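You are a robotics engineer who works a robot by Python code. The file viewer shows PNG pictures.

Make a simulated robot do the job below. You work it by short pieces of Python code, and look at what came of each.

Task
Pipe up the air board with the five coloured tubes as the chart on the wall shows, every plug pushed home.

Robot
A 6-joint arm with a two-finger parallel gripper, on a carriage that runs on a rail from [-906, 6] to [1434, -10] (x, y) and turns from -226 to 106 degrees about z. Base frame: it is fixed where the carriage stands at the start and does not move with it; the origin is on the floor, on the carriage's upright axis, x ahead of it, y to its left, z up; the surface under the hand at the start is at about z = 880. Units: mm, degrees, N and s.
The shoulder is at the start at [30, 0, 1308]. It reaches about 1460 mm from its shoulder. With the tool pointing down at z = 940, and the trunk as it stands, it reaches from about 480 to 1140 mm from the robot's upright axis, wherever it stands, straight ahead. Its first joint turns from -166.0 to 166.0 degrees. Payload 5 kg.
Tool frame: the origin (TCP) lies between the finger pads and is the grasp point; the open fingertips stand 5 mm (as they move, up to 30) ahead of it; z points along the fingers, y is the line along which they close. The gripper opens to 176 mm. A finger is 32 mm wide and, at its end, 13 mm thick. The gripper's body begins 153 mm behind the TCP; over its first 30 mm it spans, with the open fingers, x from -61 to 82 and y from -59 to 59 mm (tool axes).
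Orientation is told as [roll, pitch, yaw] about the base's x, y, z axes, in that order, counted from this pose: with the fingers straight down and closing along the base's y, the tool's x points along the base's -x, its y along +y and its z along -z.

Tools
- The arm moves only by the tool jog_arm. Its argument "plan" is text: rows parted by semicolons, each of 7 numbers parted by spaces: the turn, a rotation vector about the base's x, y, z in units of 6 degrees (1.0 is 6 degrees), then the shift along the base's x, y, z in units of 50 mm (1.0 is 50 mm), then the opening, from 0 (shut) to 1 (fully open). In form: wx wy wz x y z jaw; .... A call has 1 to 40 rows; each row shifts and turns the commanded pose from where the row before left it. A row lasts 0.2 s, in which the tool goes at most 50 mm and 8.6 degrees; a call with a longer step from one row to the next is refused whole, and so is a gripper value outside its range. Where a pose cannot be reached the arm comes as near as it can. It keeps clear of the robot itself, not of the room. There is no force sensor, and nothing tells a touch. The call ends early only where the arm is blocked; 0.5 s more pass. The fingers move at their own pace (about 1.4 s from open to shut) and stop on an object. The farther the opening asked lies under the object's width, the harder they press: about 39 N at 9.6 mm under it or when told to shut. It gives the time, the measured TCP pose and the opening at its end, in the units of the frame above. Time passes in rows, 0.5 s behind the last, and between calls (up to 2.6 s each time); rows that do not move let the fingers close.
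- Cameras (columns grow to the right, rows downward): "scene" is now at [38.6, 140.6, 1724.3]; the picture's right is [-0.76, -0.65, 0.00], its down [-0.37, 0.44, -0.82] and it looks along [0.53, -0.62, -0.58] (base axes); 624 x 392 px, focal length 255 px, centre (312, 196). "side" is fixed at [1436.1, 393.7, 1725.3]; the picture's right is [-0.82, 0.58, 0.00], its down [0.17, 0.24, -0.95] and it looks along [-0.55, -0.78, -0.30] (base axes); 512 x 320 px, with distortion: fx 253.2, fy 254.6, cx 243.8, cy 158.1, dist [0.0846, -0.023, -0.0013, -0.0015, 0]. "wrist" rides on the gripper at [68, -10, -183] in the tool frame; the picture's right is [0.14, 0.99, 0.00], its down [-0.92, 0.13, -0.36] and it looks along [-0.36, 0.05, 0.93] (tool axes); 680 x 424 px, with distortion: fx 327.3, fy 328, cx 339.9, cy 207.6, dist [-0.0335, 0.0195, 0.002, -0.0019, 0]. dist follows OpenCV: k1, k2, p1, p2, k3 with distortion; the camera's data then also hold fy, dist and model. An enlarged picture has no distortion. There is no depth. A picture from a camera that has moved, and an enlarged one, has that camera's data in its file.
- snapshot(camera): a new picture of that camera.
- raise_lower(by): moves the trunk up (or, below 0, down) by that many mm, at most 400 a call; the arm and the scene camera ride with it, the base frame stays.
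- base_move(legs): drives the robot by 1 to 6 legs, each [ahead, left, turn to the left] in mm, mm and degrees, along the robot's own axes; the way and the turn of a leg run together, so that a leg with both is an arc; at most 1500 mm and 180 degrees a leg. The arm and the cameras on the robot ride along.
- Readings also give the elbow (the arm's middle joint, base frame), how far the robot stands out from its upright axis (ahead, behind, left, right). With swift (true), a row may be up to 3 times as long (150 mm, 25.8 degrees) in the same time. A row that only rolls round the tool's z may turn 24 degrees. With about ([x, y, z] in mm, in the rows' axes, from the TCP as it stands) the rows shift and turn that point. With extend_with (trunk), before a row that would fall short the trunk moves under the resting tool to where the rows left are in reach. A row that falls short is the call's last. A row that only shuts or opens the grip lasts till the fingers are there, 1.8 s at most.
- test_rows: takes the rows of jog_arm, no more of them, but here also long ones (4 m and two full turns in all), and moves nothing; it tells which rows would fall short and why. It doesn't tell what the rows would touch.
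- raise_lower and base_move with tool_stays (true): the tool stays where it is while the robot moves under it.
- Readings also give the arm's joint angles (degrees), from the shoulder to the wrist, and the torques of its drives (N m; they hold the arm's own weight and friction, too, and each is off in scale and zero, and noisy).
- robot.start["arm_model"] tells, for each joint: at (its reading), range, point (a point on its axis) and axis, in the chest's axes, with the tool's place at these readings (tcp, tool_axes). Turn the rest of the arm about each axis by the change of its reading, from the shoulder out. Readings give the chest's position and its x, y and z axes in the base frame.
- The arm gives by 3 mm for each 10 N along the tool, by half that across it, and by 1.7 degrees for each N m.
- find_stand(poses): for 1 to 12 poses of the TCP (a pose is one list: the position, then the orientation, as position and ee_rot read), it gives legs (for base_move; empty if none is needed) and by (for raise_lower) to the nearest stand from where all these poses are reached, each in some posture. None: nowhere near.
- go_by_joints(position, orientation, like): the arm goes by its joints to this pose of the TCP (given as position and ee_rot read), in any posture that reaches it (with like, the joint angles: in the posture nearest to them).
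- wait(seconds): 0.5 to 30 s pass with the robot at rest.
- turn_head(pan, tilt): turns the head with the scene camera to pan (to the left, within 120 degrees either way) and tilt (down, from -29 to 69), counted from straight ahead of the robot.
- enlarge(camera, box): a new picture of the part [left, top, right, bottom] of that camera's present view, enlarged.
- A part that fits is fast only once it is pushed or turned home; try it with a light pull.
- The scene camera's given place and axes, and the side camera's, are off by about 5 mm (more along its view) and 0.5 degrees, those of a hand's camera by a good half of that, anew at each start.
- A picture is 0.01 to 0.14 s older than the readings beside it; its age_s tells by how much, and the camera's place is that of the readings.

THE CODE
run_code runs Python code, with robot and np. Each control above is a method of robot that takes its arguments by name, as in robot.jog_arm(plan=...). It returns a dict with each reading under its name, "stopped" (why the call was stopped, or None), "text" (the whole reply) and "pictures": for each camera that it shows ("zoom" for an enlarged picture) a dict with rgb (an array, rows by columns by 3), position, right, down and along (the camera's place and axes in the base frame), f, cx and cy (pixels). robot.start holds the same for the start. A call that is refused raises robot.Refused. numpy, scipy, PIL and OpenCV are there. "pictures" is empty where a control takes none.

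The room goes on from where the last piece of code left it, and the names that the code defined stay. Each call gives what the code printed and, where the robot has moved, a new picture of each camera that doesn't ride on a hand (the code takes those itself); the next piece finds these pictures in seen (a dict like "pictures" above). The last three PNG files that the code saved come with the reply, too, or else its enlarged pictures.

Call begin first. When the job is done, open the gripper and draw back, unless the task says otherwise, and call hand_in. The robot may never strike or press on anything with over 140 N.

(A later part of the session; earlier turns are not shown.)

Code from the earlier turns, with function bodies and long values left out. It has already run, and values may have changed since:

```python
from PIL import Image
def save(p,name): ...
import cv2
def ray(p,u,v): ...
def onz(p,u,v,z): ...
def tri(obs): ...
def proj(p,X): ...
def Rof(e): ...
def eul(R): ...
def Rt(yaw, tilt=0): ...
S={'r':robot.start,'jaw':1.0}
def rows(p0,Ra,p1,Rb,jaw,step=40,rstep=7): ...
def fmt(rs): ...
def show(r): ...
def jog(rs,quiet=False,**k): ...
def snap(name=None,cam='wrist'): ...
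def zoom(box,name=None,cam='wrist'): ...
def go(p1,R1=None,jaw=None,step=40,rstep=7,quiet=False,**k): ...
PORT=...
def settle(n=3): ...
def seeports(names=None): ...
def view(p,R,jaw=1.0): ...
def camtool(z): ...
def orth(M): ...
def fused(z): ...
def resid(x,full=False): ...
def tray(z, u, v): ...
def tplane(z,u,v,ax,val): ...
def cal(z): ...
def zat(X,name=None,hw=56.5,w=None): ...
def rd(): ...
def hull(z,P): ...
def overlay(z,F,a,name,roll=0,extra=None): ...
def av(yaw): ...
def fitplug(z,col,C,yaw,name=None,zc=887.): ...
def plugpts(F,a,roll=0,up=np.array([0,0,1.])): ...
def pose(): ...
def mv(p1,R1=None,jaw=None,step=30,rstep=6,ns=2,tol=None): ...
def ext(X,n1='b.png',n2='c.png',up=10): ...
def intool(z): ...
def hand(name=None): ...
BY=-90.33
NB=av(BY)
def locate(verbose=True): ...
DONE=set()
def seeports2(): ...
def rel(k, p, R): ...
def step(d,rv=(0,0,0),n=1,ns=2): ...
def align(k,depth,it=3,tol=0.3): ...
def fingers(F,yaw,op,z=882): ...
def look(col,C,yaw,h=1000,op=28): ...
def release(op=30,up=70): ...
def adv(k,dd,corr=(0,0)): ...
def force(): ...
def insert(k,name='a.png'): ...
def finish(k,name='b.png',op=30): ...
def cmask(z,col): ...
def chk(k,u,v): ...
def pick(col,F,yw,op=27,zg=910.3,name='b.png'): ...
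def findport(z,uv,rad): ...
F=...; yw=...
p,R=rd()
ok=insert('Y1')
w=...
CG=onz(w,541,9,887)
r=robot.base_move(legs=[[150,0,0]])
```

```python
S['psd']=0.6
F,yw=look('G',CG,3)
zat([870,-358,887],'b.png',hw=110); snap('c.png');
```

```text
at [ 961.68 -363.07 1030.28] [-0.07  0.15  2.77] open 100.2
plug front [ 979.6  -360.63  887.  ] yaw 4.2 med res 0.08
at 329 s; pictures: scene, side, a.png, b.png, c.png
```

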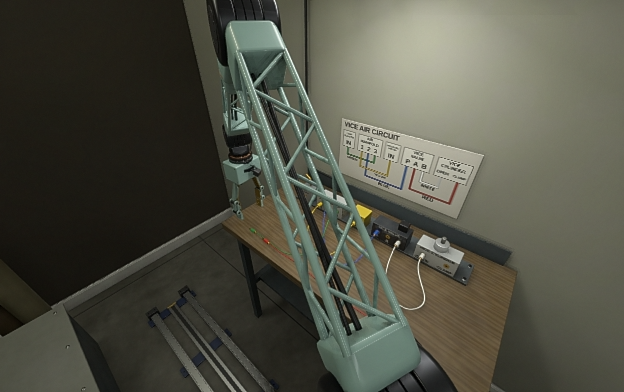

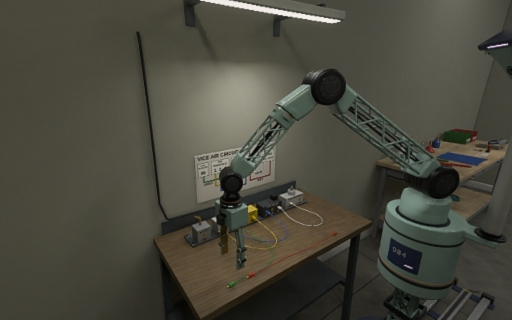

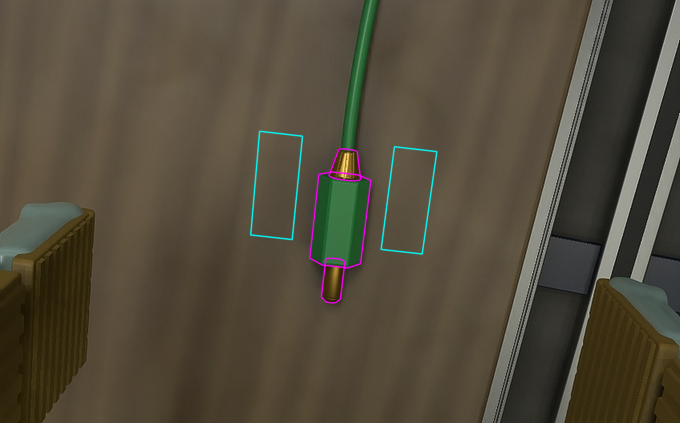

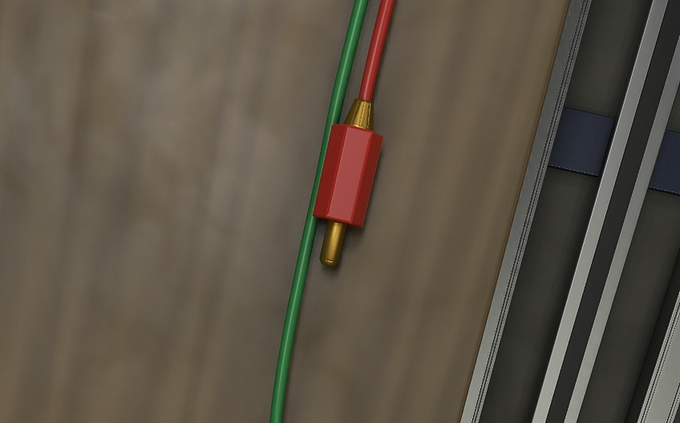

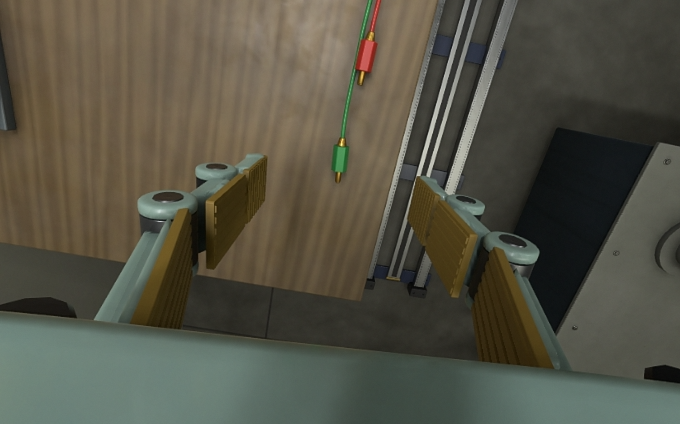

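```python
pick('G',F,yw,name='a.png')
p,R=rd()
mv([p[0]+8,p[1]-10,916],step=6)
mv([975,-430,925],Rt(-20),step=10)
mv([955,-540,960],Rt(-70),step=12)
mv([929.6,-628,962],Rt(BY),step=12)
snap('b.png')
align('G1',-5,tol=0.45); hand('c.png');
```

```text
at [ 959.1  -361.81  935.17] [ 0.02 -0.08  4.29] open 27.2
plug front [ 980.23 -360.97  887.  ] yaw 4.4 med res 0.05
at [ 960.46 -362.94  911.03] [-0.02 -0.02  4.27] open 27.2
plug front [ 980.18 -361.15  887.  ] yaw 4.2 med res 0.05
in tool [-19.79   0.32  24.04] dtq [-0.49 -1.06 -0.33  0.68 -0.13 -0.06  0.09]
closed 15.9 [ 960.55 -362.99  910.92]
H [-19.46   0.1   23.24]
at [ 968.1  -372.41  915.25] [ 0.   -0.04  4.26] open 15.9
at [ 975.55 -430.18  924.62] [  0.13  -0.06 -19.95] open 15.9
at [ 955.56 -540.33  960.45] [  0.03   0.13 -69.93] open 15.9
at [ 929.19 -628.43  961.69] [ -0.25  -0.3  -90.29] open 15.9
  ports ['G1'] corr [ 0.21  0.3  -0.16  0.   -0.    0.  ] px 0.00
  tip rel [ -0.54 -30.38   7.97] ang [0.04 0.3 ]
  ports ['G1'] corr [ 0.04  0.12 -0.06  0.   -0.    0.  ] px 0.00
  tip rel [ 0.78 -4.56  0.51] ang [0.07 0.2 ]
  ports ['G1'] corr [-0.17  0.08 -0.04  0.    0.   -0.  ] px 0.00
  tip rel [ 0.18 -5.57 -0.61] ang [0.13 0.3 ]
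  ports ['G1'] corr [ 0.45 -0.07  0.05 -0.   -0.    0.  ] px 0.00
  tip rel [-0.64 -4.75  0.1 ] ang [0.09 0.23]
at 346 s; pictures: scene, side, a.png, b.png, c.png
```

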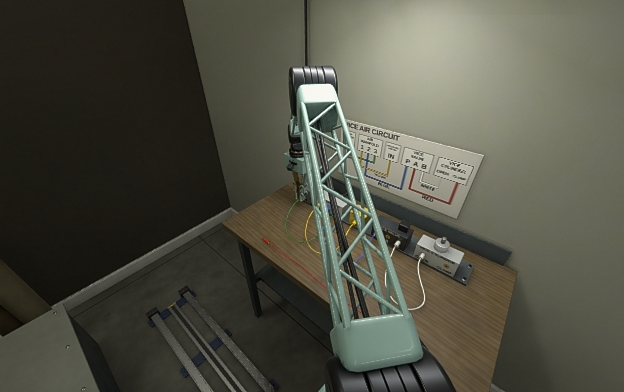

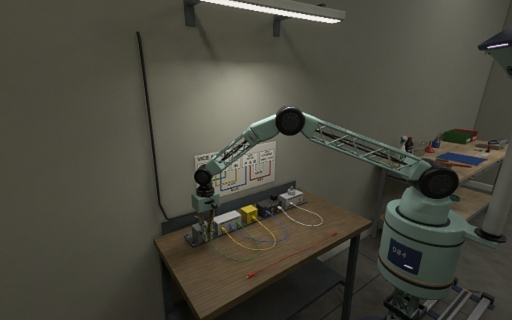

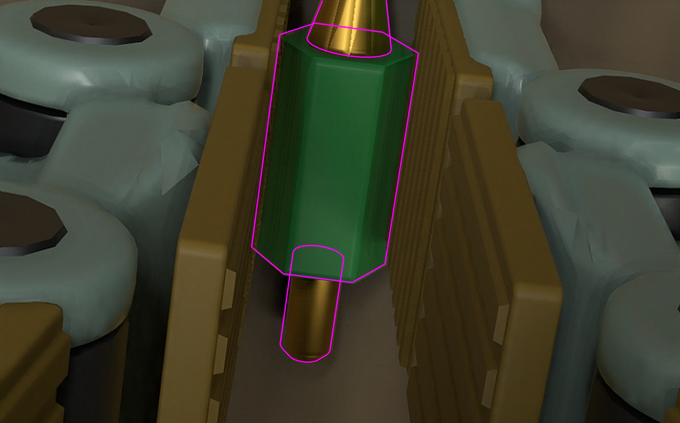

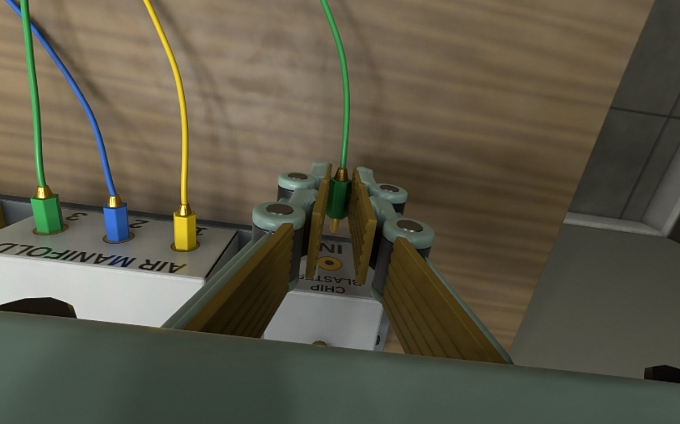

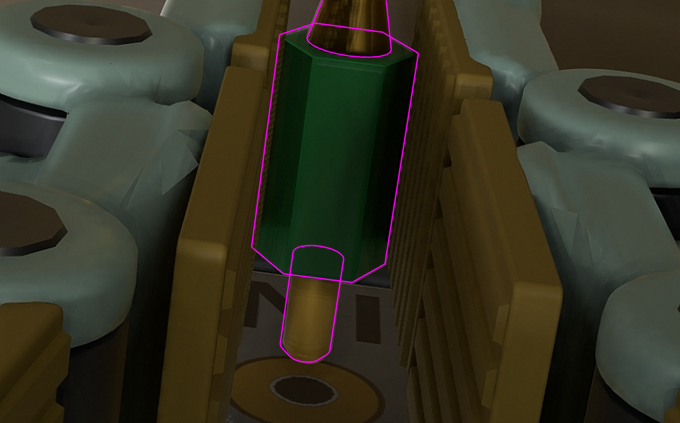

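```python
def insert(k,name='a.png'):
    S['tq0']=np.array(S['r']['joint torques'])
    p,R=locate(False); d,an=rel(k,p,R); DONE.add(k)
    d=adv(k,-1.5-d[1],(-0.8*d[0],-0.8*d[2]))
    g=0.6 if S['o'] else 0.25
    d=adv(k,3.5,(-g*d[0],-g*d[2]))
    if d[1]<0.8 and force()>3: print('NOT IN'); hand(name); return False
    for i in range(12):
        d=adv(k,3.0 if force()<12 else 2.0)
        if force()>20 or (d[1]<2 and force()>8): break
    hand(name)
    if d[1]<12.3: print('SHORT'); return False
    top=d[1]
    d=adv(k,-force()/3.2)
    for i in range(4):
        d=adv(k,-1.5)
        if force()<-4.5 or d[1]<top-1.5: break
    ok=d[1]>top-1.2 and force()<-3.5; print('HELD' if ok else 'LOOSE',top,d[1])
    d=adv(k,2.0-force()/3.2)
    return ok
ok=insert('G1')
if ok:
    finish('G1',op=27)
    mv([860,-540,1120],Rt(BY),step=30)
    S['jaw']=1.0; settle(1); settle(2)
    w=cal(snap('c.png'))
```

```text
adv 3.3 tip [-0.7  -2.04  0.6 ] ang [0.1  0.27] F -0.1 n 0
adv 3.5 tip [-0.52  1.58  0.38] ang [0.08 0.31] F 0.2 n 0
adv 3.0 tip [-0.35  4.07 -0.21] ang [0.09 0.18] F 2.3 n 0
adv 3.0 tip [-1.18  7.46 -0.56] ang [-0.1  -0.36] F 3.9 n 0
adv 3.0 tip [-1.67  8.27  0.19] ang [-0.02 -0.33] F 8.1 n 0
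adv 3.0 tip [-0.88  9.35 -0.27] ang [-0.01 -0.51] F 11.8 n 0
adv 3.0 tip [-0.57 14.05  0.1 ] ang [ 0.04 -0.41] F 8.8 n 0
adv 3.0 tip [-0.28 13.76 -0.86] ang [-0.14 -0.71] F 17.3 n 0
adv 2.0 tip [ 0.12 13.84 -0.11] ang [-0.1  -0.84] F 22.4 n 0
adv -7.0 tip [-0.71 14.34  0.08] ang [ 0.1  -0.22] F 5.9 n 0
adv -1.5 tip [-0.47 13.6   0.16] ang [-0.08 -0.01] F 1.3 n 0
adv -1.5 tip [-0.4  13.64  0.14] ang [-0.05  0.18] F -3.0 n 0
adv -1.5 tip [-0.48 13.62  0.14] ang [-0.06  0.27] F -7.3 n 0
HELD 13.836225717716008 13.621251837301507
adv 4.3 tip [-0.88 13.8  -0.21] ang [ 0.05 -0.11] F -0.9 n 0
at [ 928.66 -672.36 1029.09] [ -0.16   0.03 -90.3 ] open 26.9
at [ 860.57 -537.45 1120.93] [ -0.17  -0.03 -90.27] open 26.9
at 363 s; pictures: scene, side, a.png, b.png, c.png
```

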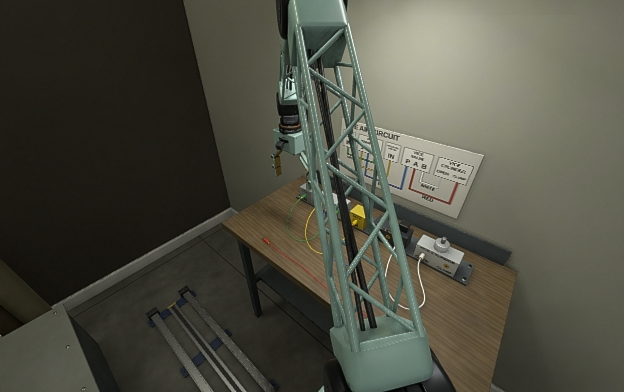

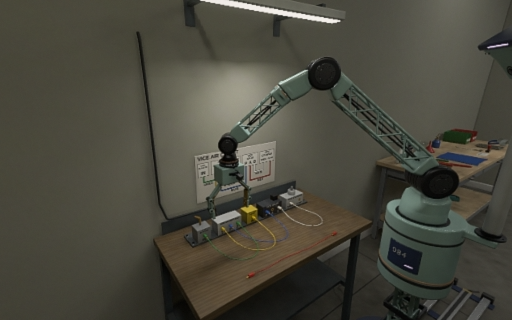

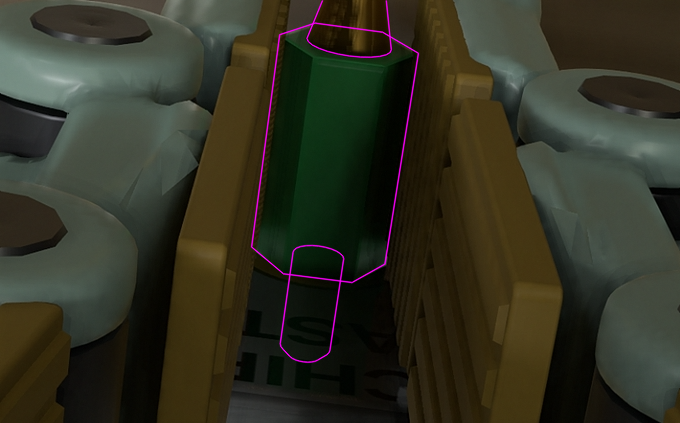

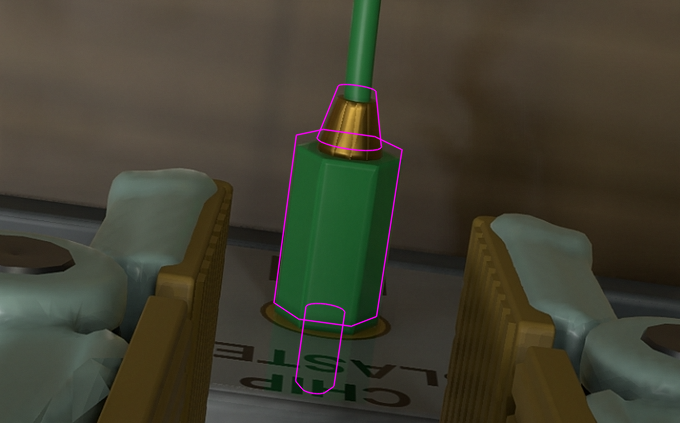

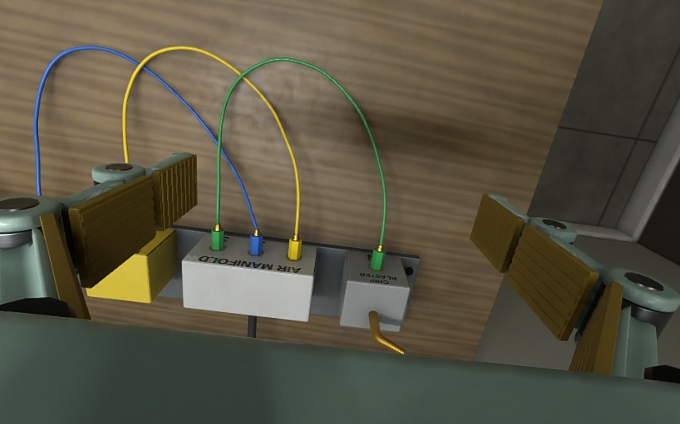

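```python
r=robot.base_move(legs=[[-280,0,0]]); S['r']=r; show(r); print(r['chest position'])
mv([330,-540,1130],Rt(BY),step=40); settle(2)
S['psd']=3.0; locate(); S['psd']=0.6
snap('b.png')
mv([310,-420,1100],Rt(-150),step=40)
F,yw=look('R',[297,-343],-180); snap('c.png');
```

```text
pos [581.2, -535.1, 1120.9] rot [0.3, -0.2, -90.3] open 175.9 stop None t 365.5
[-129.7, 1.0, 1307.5]
at [ 330.55 -541.13 1129.05] [  0.12  -0.02 -90.25] open 175.9
  ports ['R1', 'R2'] corr [-0.27  0.22 -0.02  0.   -0.   -0.  ] px 0.00
at [ 308.81 -418.6  1101.39] [   0.05   -0.02 -150.08] open 175.9
at [ 302.29 -343.05 1028.76] [  0.21   0.05 179.92] open 100.1
plug front [ 280.56 -339.41  887.  ] yaw -181.6 med res 0.09
at 372 s; pictures: scene, side, b.png, a.png, c.png
```

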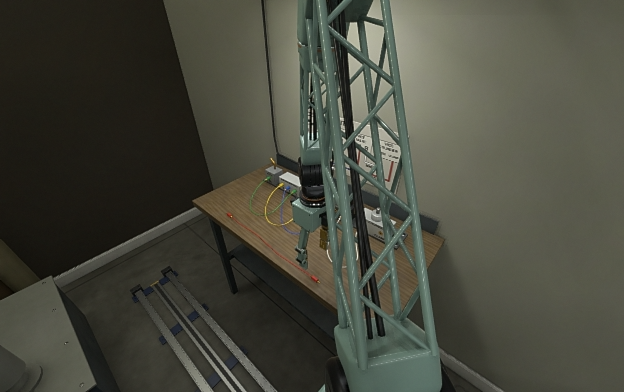

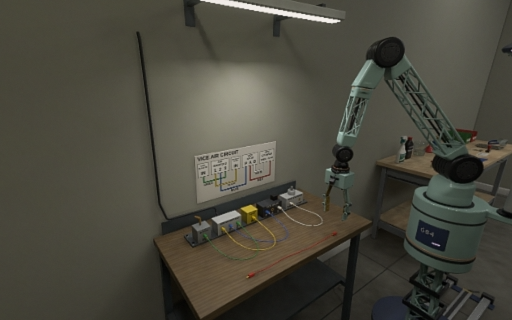

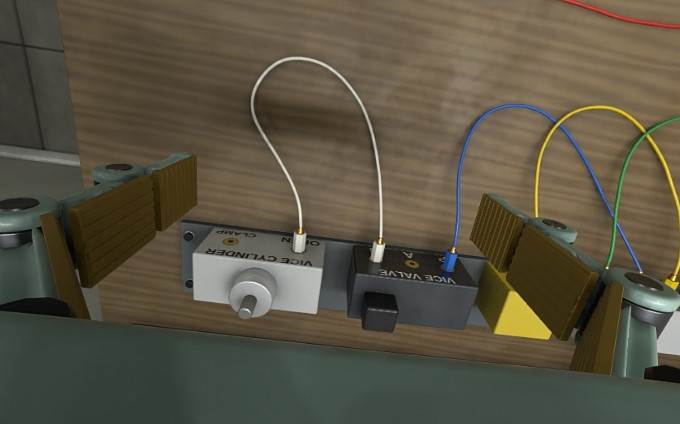

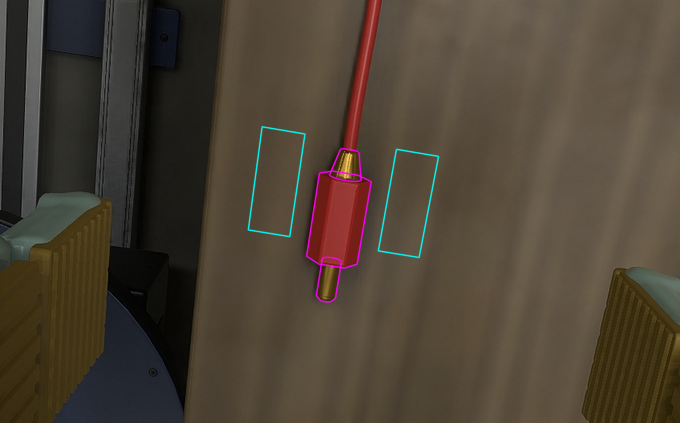

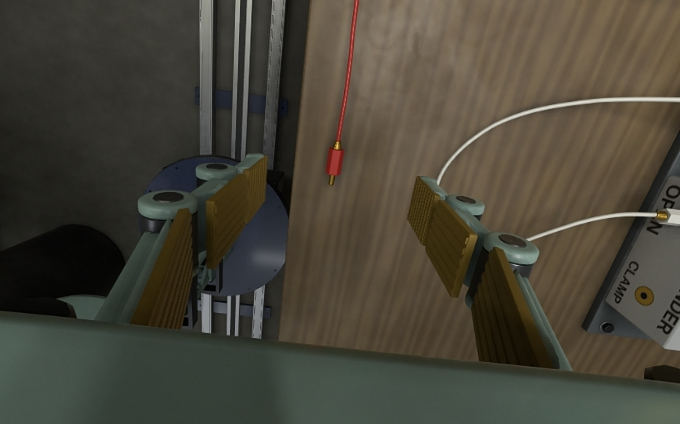

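```python
pick('R',F,yw,name='a.png')
p,R=rd()
mv([p[0]-10,p[1]-15,960],step=10)
mv([240,-385,1120],step=15)
zoom([190,160,370,300],'b.png',cam='side')
mv([220,-400,1240],step=15)
zoom([190,130,390,300],'c.png',cam='side');
```

```text
at [ 299.99 -339.9   934.78] [ -0.01  -0.1  178.52] open 26.7
plug front [ 279.4  -338.99  887.  ] yaw -181.8 med res 0.06
at [ 299.02 -337.85  910.42] [ -0.05  -0.09 177.87] open 26.7
plug front [ 279.85 -338.21  887.  ] yaw -181.9 med res 0.07
in tool [-19.11   1.09  23.45] dtq [ 0.17 -1.36 -0.08  0.82  0.24  0.04 -0.11]
closed 15.8 [ 299.01 -337.75  910.48]
H [-18.91   0.1   22.97]
at [ 290.79 -352.47  960.84] [ -0.01  -0.11 177.88] open 15.8
at [ 239.61 -385.44 1120.02] [ -0.07  -0.16 177.91] open 15.8
at [ 218.82 -400.3  1240.71] [ -0.07  -0.16 177.92] open 15.8
at 387 s; pictures: scene, side, a.png, b.png, c.png
```

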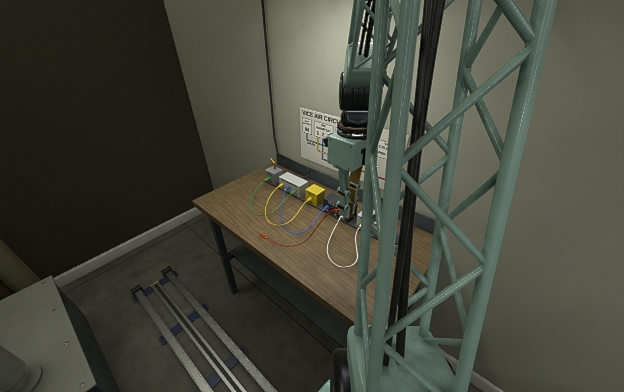

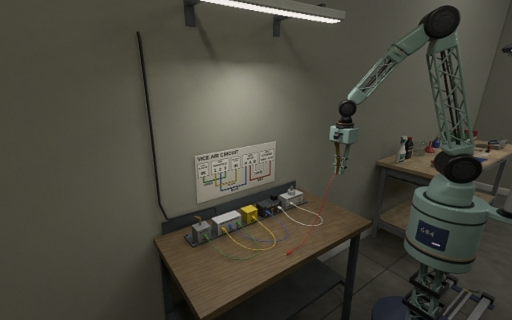

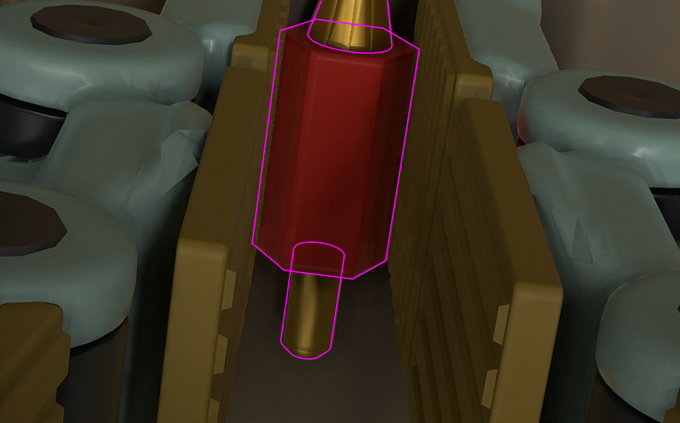

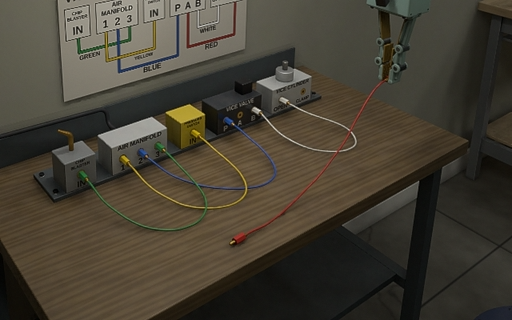

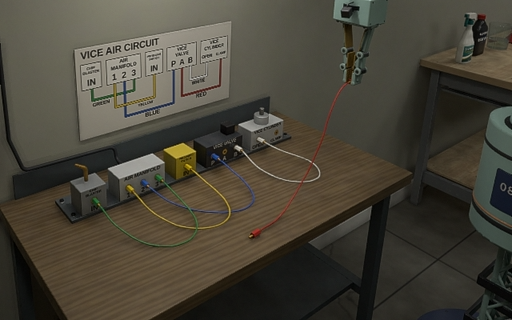

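```python
mv([205,-410,1280],step=12)
mv([195,-520,1150],Rt(-150),step=15)
mv([200,-590,1020],Rt(-110),step=15)
mv([204.2,-622,968],Rt(BY),step=12)
zoom([190,160,370,300],'a.png',cam='side')
snap('b.png')
align('R2',-5,tol=0.45); hand('c.png');
```

```text
at [ 205.36 -409.09 1279.18] [  0.01  -0.1  177.95] open 15.8
at [ 193.93 -520.39 1148.93] [   0.01   -0.25 -150.15] open 15.8
at [ 200.48 -590.68 1022.04] [   0.05    0.06 -110.25] open 15.8
at [ 204.41 -621.31  966.46] [ -0.04   0.02 -90.07] open 15.8
  ports ['R1', 'R2'] corr [-0.02  0.51  0.11  0.   -0.05 -0.05] px 0.01
  tip rel [  0.08 -34.05  13.78] ang [ 0.21 -0.02]
  ports ['R1', 'R2'] corr [ 0.25  0.99 -1.02  0.01  0.02  0.  ] px 0.00
  tip rel [ 0.75 -4.63 -0.13] ang [ 0.17 -0.01]
  ports ['R1', 'R2'] corr [ 0.11 -0.4  -0.4   0.    0.02 -0.02] px 0.00
  tip rel [ 0.15 -5.22 -0.44] ang [ 0.2  -0.04]
at 399 s; pictures: scene, side, a.png, b.png, c.png
```

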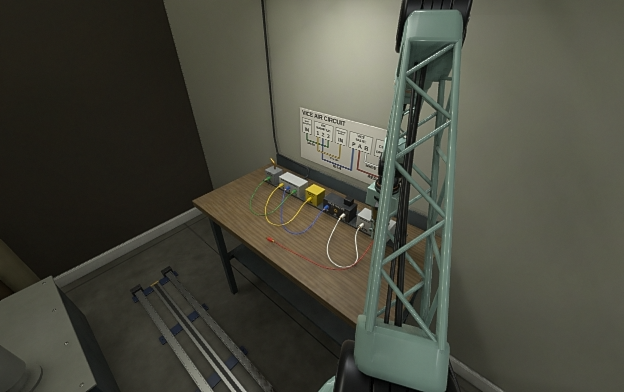

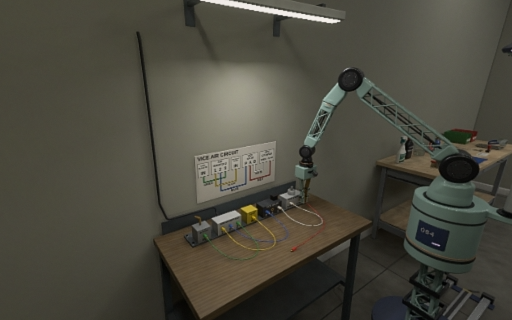

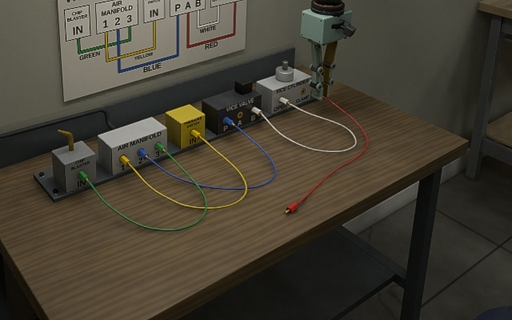

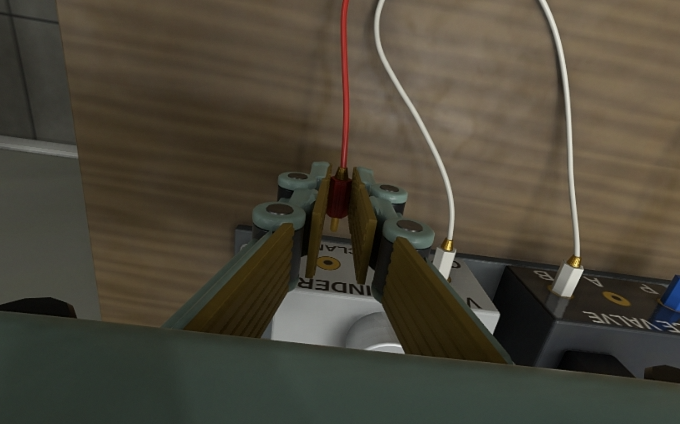

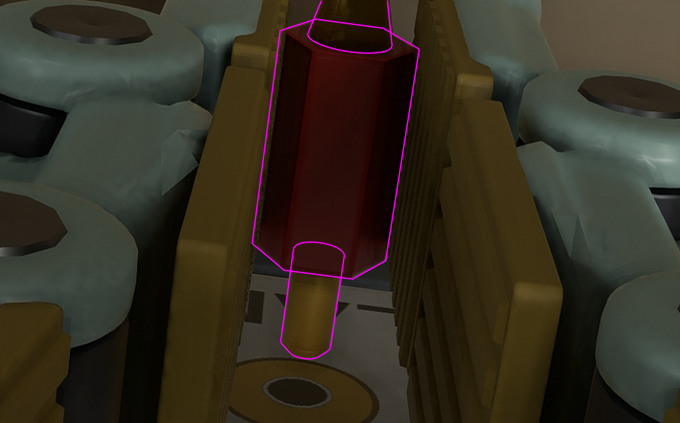

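```python
ok=insert('R2')
if ok:
    finish('R2',op=27)
    mv([260,-560,1110],Rt(BY),step=30)
    mv([520,-420,1120],Rt(BY),jaw=1.0,step=40); settle(2)
    w=cal(snap('c.png'))
```

```text
adv 3.7 tip [-1.13 -2.29  1.36] ang [ 0.17 -0.01] F -0.2 n 1
adv 3.5 tip [0.17 1.76 0.2 ] ang [ 0.12 -0.01] F 1.3 n 1
adv 3.0 tip [ 0.56  4.49 -0.52] ang [ 0.25 -0.1 ] F 2.6 n 1
adv 3.0 tip [-0.57  6.7   0.47] ang [ 0.15 -0.02] F 4.2 n 1
adv 3.0 tip [ 0.01  7.92 -0.37] ang [ 0.14 -0.3 ] F 7.9 n 1
adv 3.0 tip [-0.13  9.28  0.23] ang [ 0.22 -0.41] F 11.2 n 1
adv 3.0 tip [ 0.22 13.19 -0.12] ang [ 0.07 -0.22] F 8.9 n 1
adv 3.0 tip [-0.08 13.64  0.13] ang [ 0.18 -0.67] F 17.0 n 1
adv 2.0 tip [ 0.07 13.31  0.02] ang [ 0.07 -0.95] F 23.2 n 1
adv -7.2 tip [ 0.1  13.21  0.14] ang [ 0.06 -0.3 ] F 5.7 n 1
adv -1.5 tip [-0.01 13.51  0.62] ang [ 0.13 -0.08] F 2.0 n 1
adv -1.5 tip [-0.12 13.17  0.51] ang [0.1  0.06] F -3.8 n 1
adv -1.5 tip [-0.07 13.16  0.49] ang [0.05 0.27] F -6.9 n 1
HELD 13.30682256525332 13.162376716767897
adv 4.2 tip [ 0.19 13.31  0.12] ang [ 0.2  -0.21] F 3.4 n 1
at [ 204.84 -667.52 1027.69] [ -0.02   0.15 -90.15] open 27.1
at [ 258.43 -560.39 1109.35] [  0.01   0.13 -90.15] open 27.1
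at [ 521.45 -419.74 1121.37] [ -0.03  -0.24 -90.35] open 176.2
at 417 s; pictures: scene, side, a.png, b.png, c.png
```

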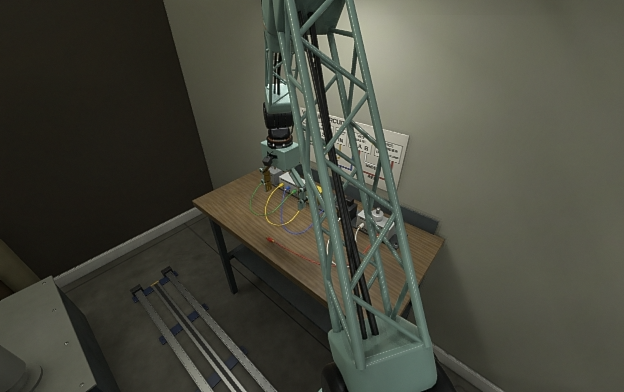

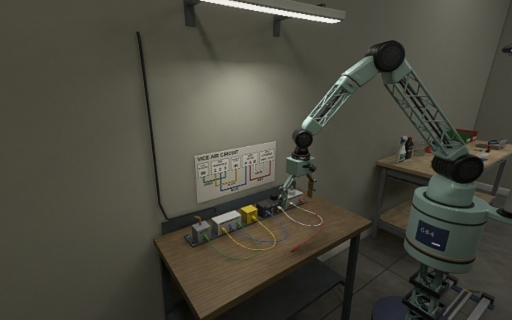

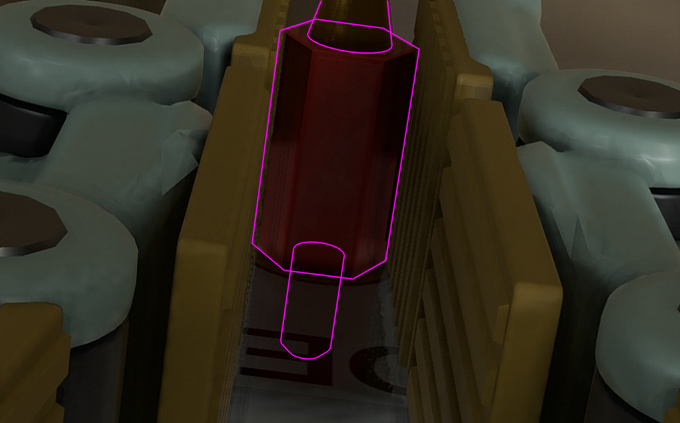

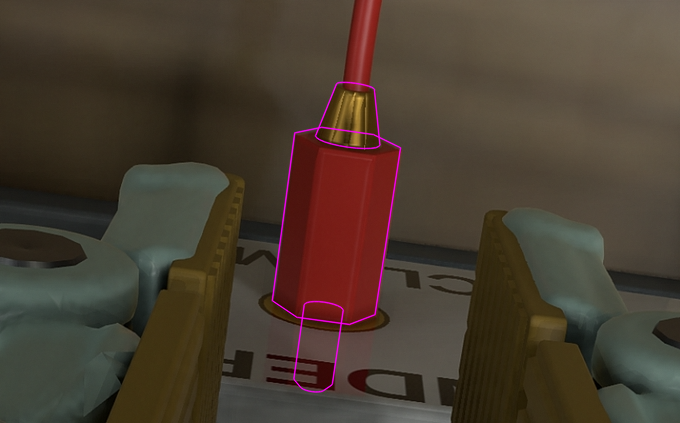

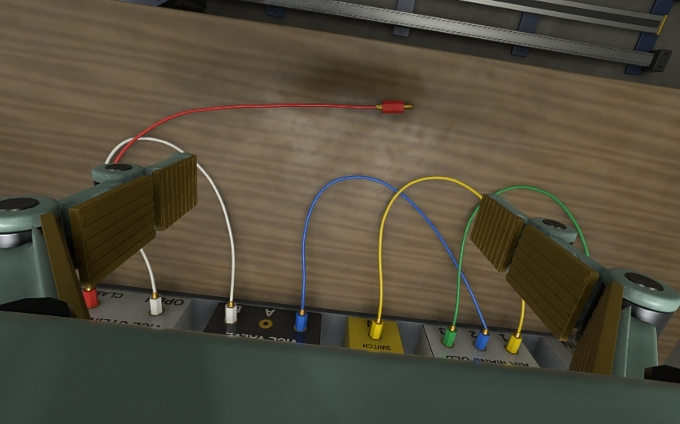

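```python
C=onz(w,393,107,887); print(C)
F,yw=look('R',C,8)
pick('R',F,yw,name='a.png')
p,R=rd()
mv([p[0]-5,p[1]-10,970],step=10)
mv([510,-500,1000],Rt(-50),step=15)
mv([455,-600,995],Rt(BY),step=12)
mv([449.4,-625,965],Rt(BY),step=10)
snap('b.png')
align('R1',-5,tol=0.45); hand('c.png');
```

```text
[ 583.72 -372.32  887.  ]
at [ 577.84 -372.47 1028.92] [-0.27 -0.2   7.99] open 99.5
plug front [ 595.04 -368.88  887.  ] yaw 8.4 med res 0.06
at [ 575.18 -371.26  934.98] [0.08 0.26 8.45] open 26.8
plug front [ 594.55 -369.27  887.  ] yaw 8.6 med res 0.08
at [ 574.59 -372.4   909.1 ] [ 0.33 -0.17  8.4 ] open 26.8
plug front [ 594.87 -370.07  887.  ] yaw 8.6 med res 0.05
in tool [-20.34  -0.78  22.16] dtq [ 0.15 -0.46 -0.05  1.08 -0.09 -0.25 -0.02]
closed 16.4 [ 574.53 -372.29  909.11]
H [-20.4   0.1  22.3]
at [ 569.14 -383.29  968.9 ] [ 0.42 -0.15  8.44] open 16.4
at [ 509.44 -499.75 1000.7 ] [ -0.66  -0.21 -49.57] open 15.7
at [ 455.88 -600.01  994.41] [  0.61  -0.13 -90.65] open 16.0
at [ 449.59 -623.94  965.75] [ -0.23   0.01 -90.18] open 15.7
  ports ['R1'] corr [-0.03  0.09 -0.05  0.    0.   -0.  ] px 0.00
  tip rel [ -0.12 -31.    13.33] ang [ 0.15 -0.01]
  ports ['R1'] corr [-0.63 -0.23  0.09 -0.    0.   -0.  ] px 0.00
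  tip rel [ 0.94 -5.65 -0.26] ang [0.12 0.09]
  ports ['R1'] corr [ 0.03  0.05 -0.02  0.   -0.    0.  ] px 0.00
  tip rel [-0.64 -4.42 -0.24] ang [0.13 0.04]
  ports ['R1'] corr [-0.37  0.15 -0.09  0.    0.   -0.  ] px 0.00
  tip rel [ 0.26 -5.01 -0.51] ang [0.16 0.07]
at 438 s; pictures: scene, side, a.png, b.png, c.png
```

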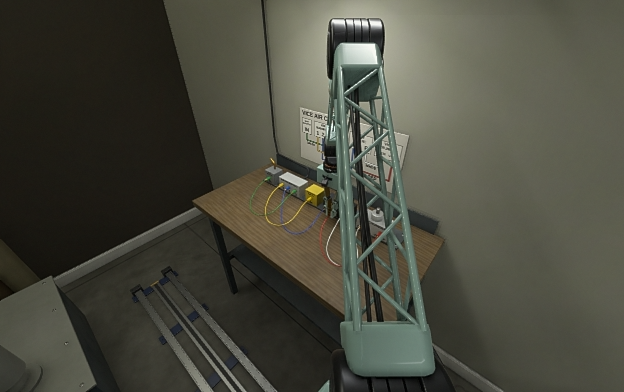

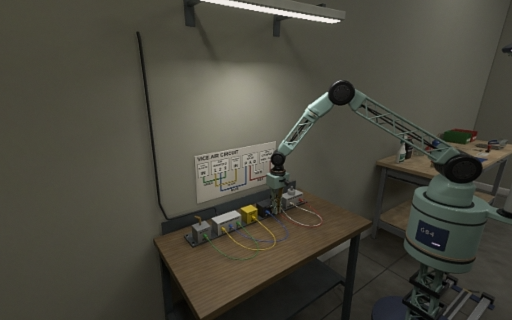

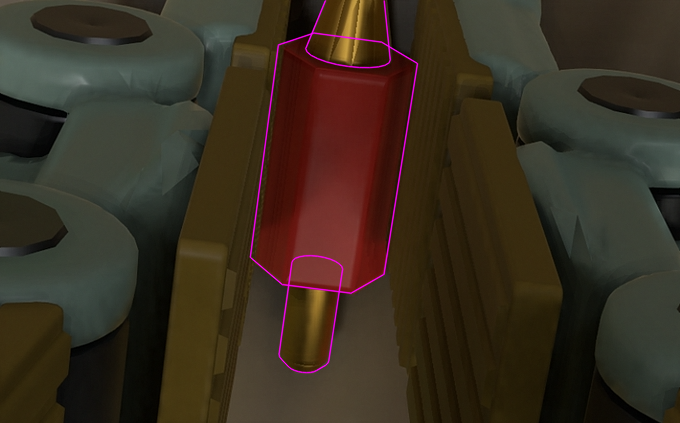

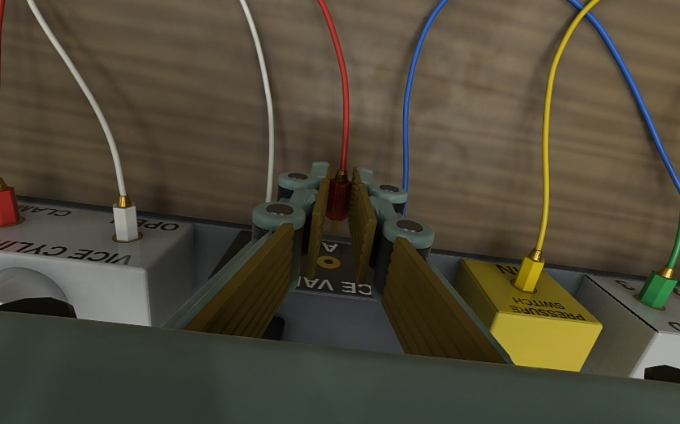

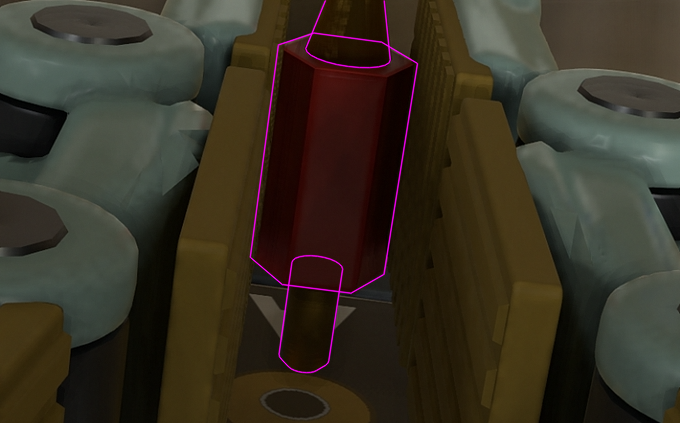

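```python
ok=insert('R1')
if ok:
    finish('R1',op=27)
    mv([449,-600,1110],Rt(BY),step=30)
    mv([560,-540,1220],Rt(BY),jaw=1.0,step=40); settle(2)
    w=cal(snap('c.png'))
```

```text
adv 3.5 tip [-0.14 -1.82  0.48] ang [ 0.12 -0.01] F -0.6 n 0
adv 3.5 tip [-0.21  1.22  0.39] ang [ 0.13 -0.12] F -0.7 n 0
adv 3.0 tip [0.3  4.71 0.02] ang [ 0.09 -0.1 ] F 1.6 n 0
adv 3.0 tip [-1.05  7.05 -0.37] ang [ 0.01 -0.13] F 3.7 n 0
adv 3.0 tip [-0.22  7.48 -0.05] ang [-0.05 -0.32] F 8.1 n 0
adv 3.0 tip [-0.75 11.76 -0.06] ang [ 0.07 -0.38] F 9.0 n 0
adv 3.0 tip [-0.62 13.38 -0.3 ] ang [ 0.15 -0.42] F 9.9 n 0
adv 3.0 tip [-0.55 13.96 -0.55] ang [ 0.1 -0.7] F 18.9 n 0
adv 2.0 tip [-0.64 13.73  0.06] ang [ 0.09 -0.75] F 23.2 n 0
adv -7.2 tip [-0.41 13.68 -0.77] ang [ 0.04 -0.14] F 5.9 n 0
adv -1.5 tip [-0.38 13.54 -0.79] ang [ 0.04 -0.11] F 1.0 n 0
adv -1.5 tip [ 0.14 13.96 -0.31] ang [0.12 0.08] F -3.4 n 0
adv -1.5 tip [ 0.15 13.9  -0.35] ang [0.05 0.18] F -7.9 n 0
HELD 13.726318939317807 13.90461474729814
adv 4.5 tip [-0.86 13.5   0.19] ang [ 0.05 -0.16] F 1.6 n 0
at [ 448.48 -667.73 1028.4 ] [ -0.31   0.08 -90.3 ] open 27.3
at [ 449.84 -599.81 1110.07] [  0.21   0.28 -90.34] open 27.3
at [ 559.62 -539.25 1219.56] [ -0.28  -0.43 -90.48] open 176.0
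at 455 s; pictures: scene, side, a.png, b.png, c.png
```

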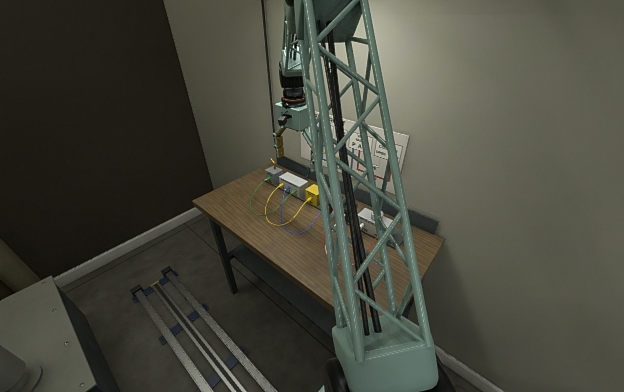

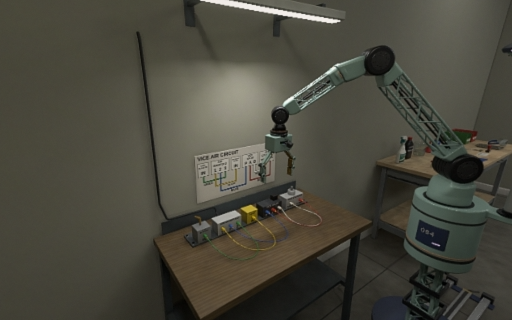

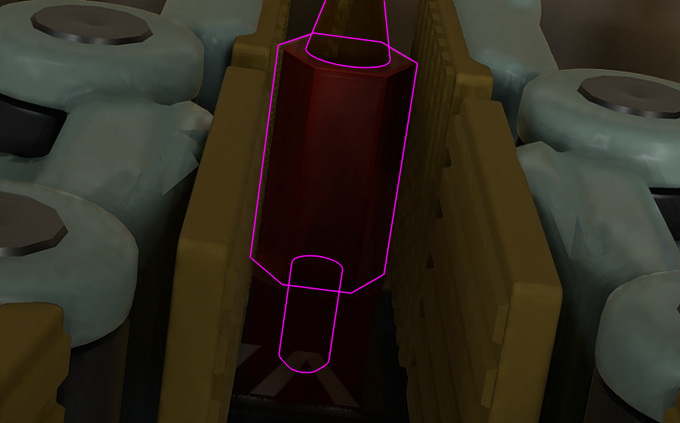

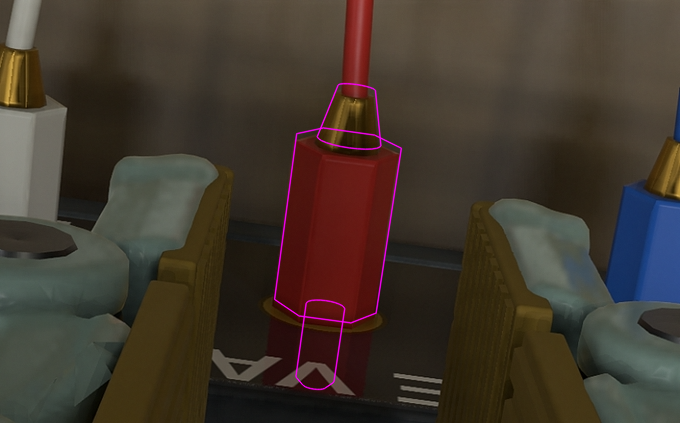

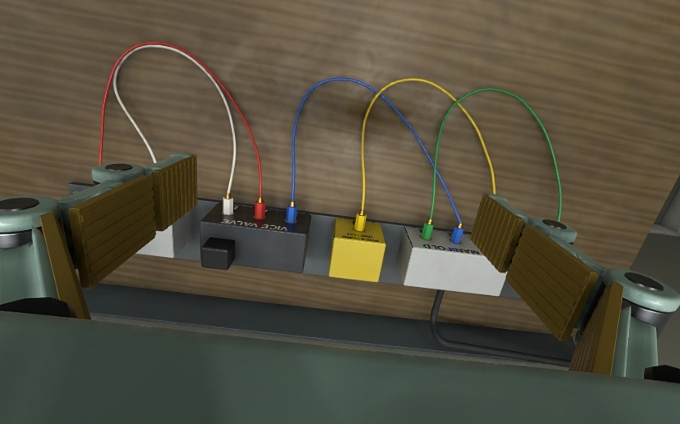

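```python
def strip(keys,name):
    w=cal(snap()); ims=[]
    for k in keys:
        z=zat(PORT[k]-12*NB,w=w); im=np.asarray(z['rgb']).astype(np.uint8)[60:370,230:450].copy()
        im=np.clip(im*1.5,0,255).astype(np.uint8); cv2.putText(im,k,(5,20),0,0.7,(255,0,255),2); ims.append(im)
    Image.fromarray(np.hstack(ims)).save(name)
mv([640,-745,1150],Rt(BY),step=25); settle(2)
strip(['Y2','G2','B1','Y1','G1'],'a.png')
mv([350,-745,1150],Rt(BY),step=30); settle(2)
strip(['R2','W2','W1','R1','B2'],'b.png')
mv([200,-520,1350],Rt(BY),step=35)
mv([-90,-540,1500],Rt(BY),step=35)
zoom([170,130,340,275],'c.png',cam='side');
```

```text
at [ 639.44 -745.5  1150.15] [  0.06   0.3  -90.01] open 176.0
at [ 349.   -744.44 1148.95] [  0.14  -0.11 -90.38] open 176.0
at [ 199.34 -520.8  1350.31] [  0.06  -0.14 -90.51] open 176.0
at [ -89.51 -538.33 1501.15] [ -0.06   0.21 -90.37] open 176.0
at 467 s; pictures: scene, side, a.png, b.png, c.png
```

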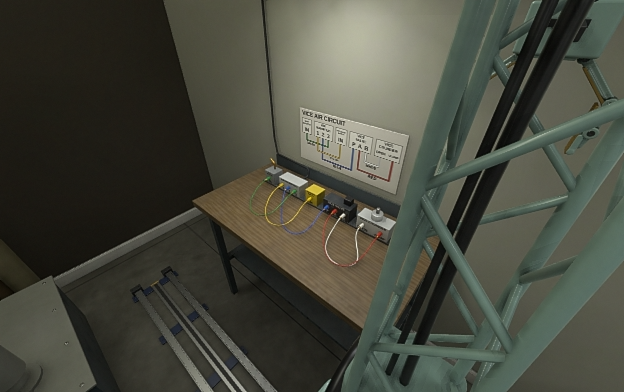

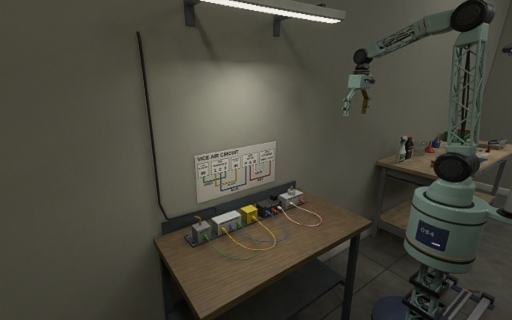

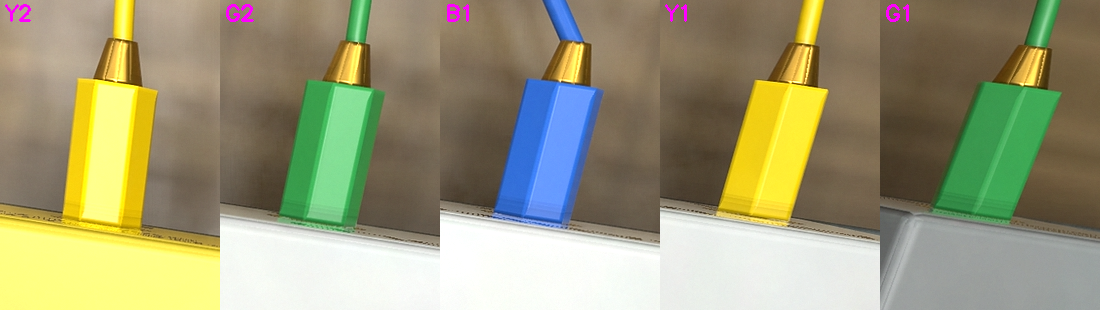

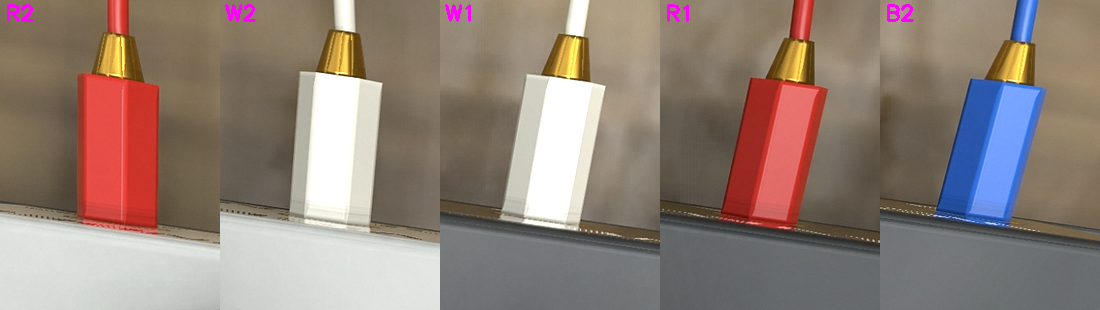

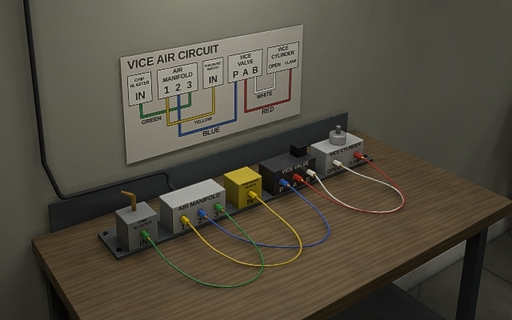

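Request:
hand_in()

```text
Handed in.
```

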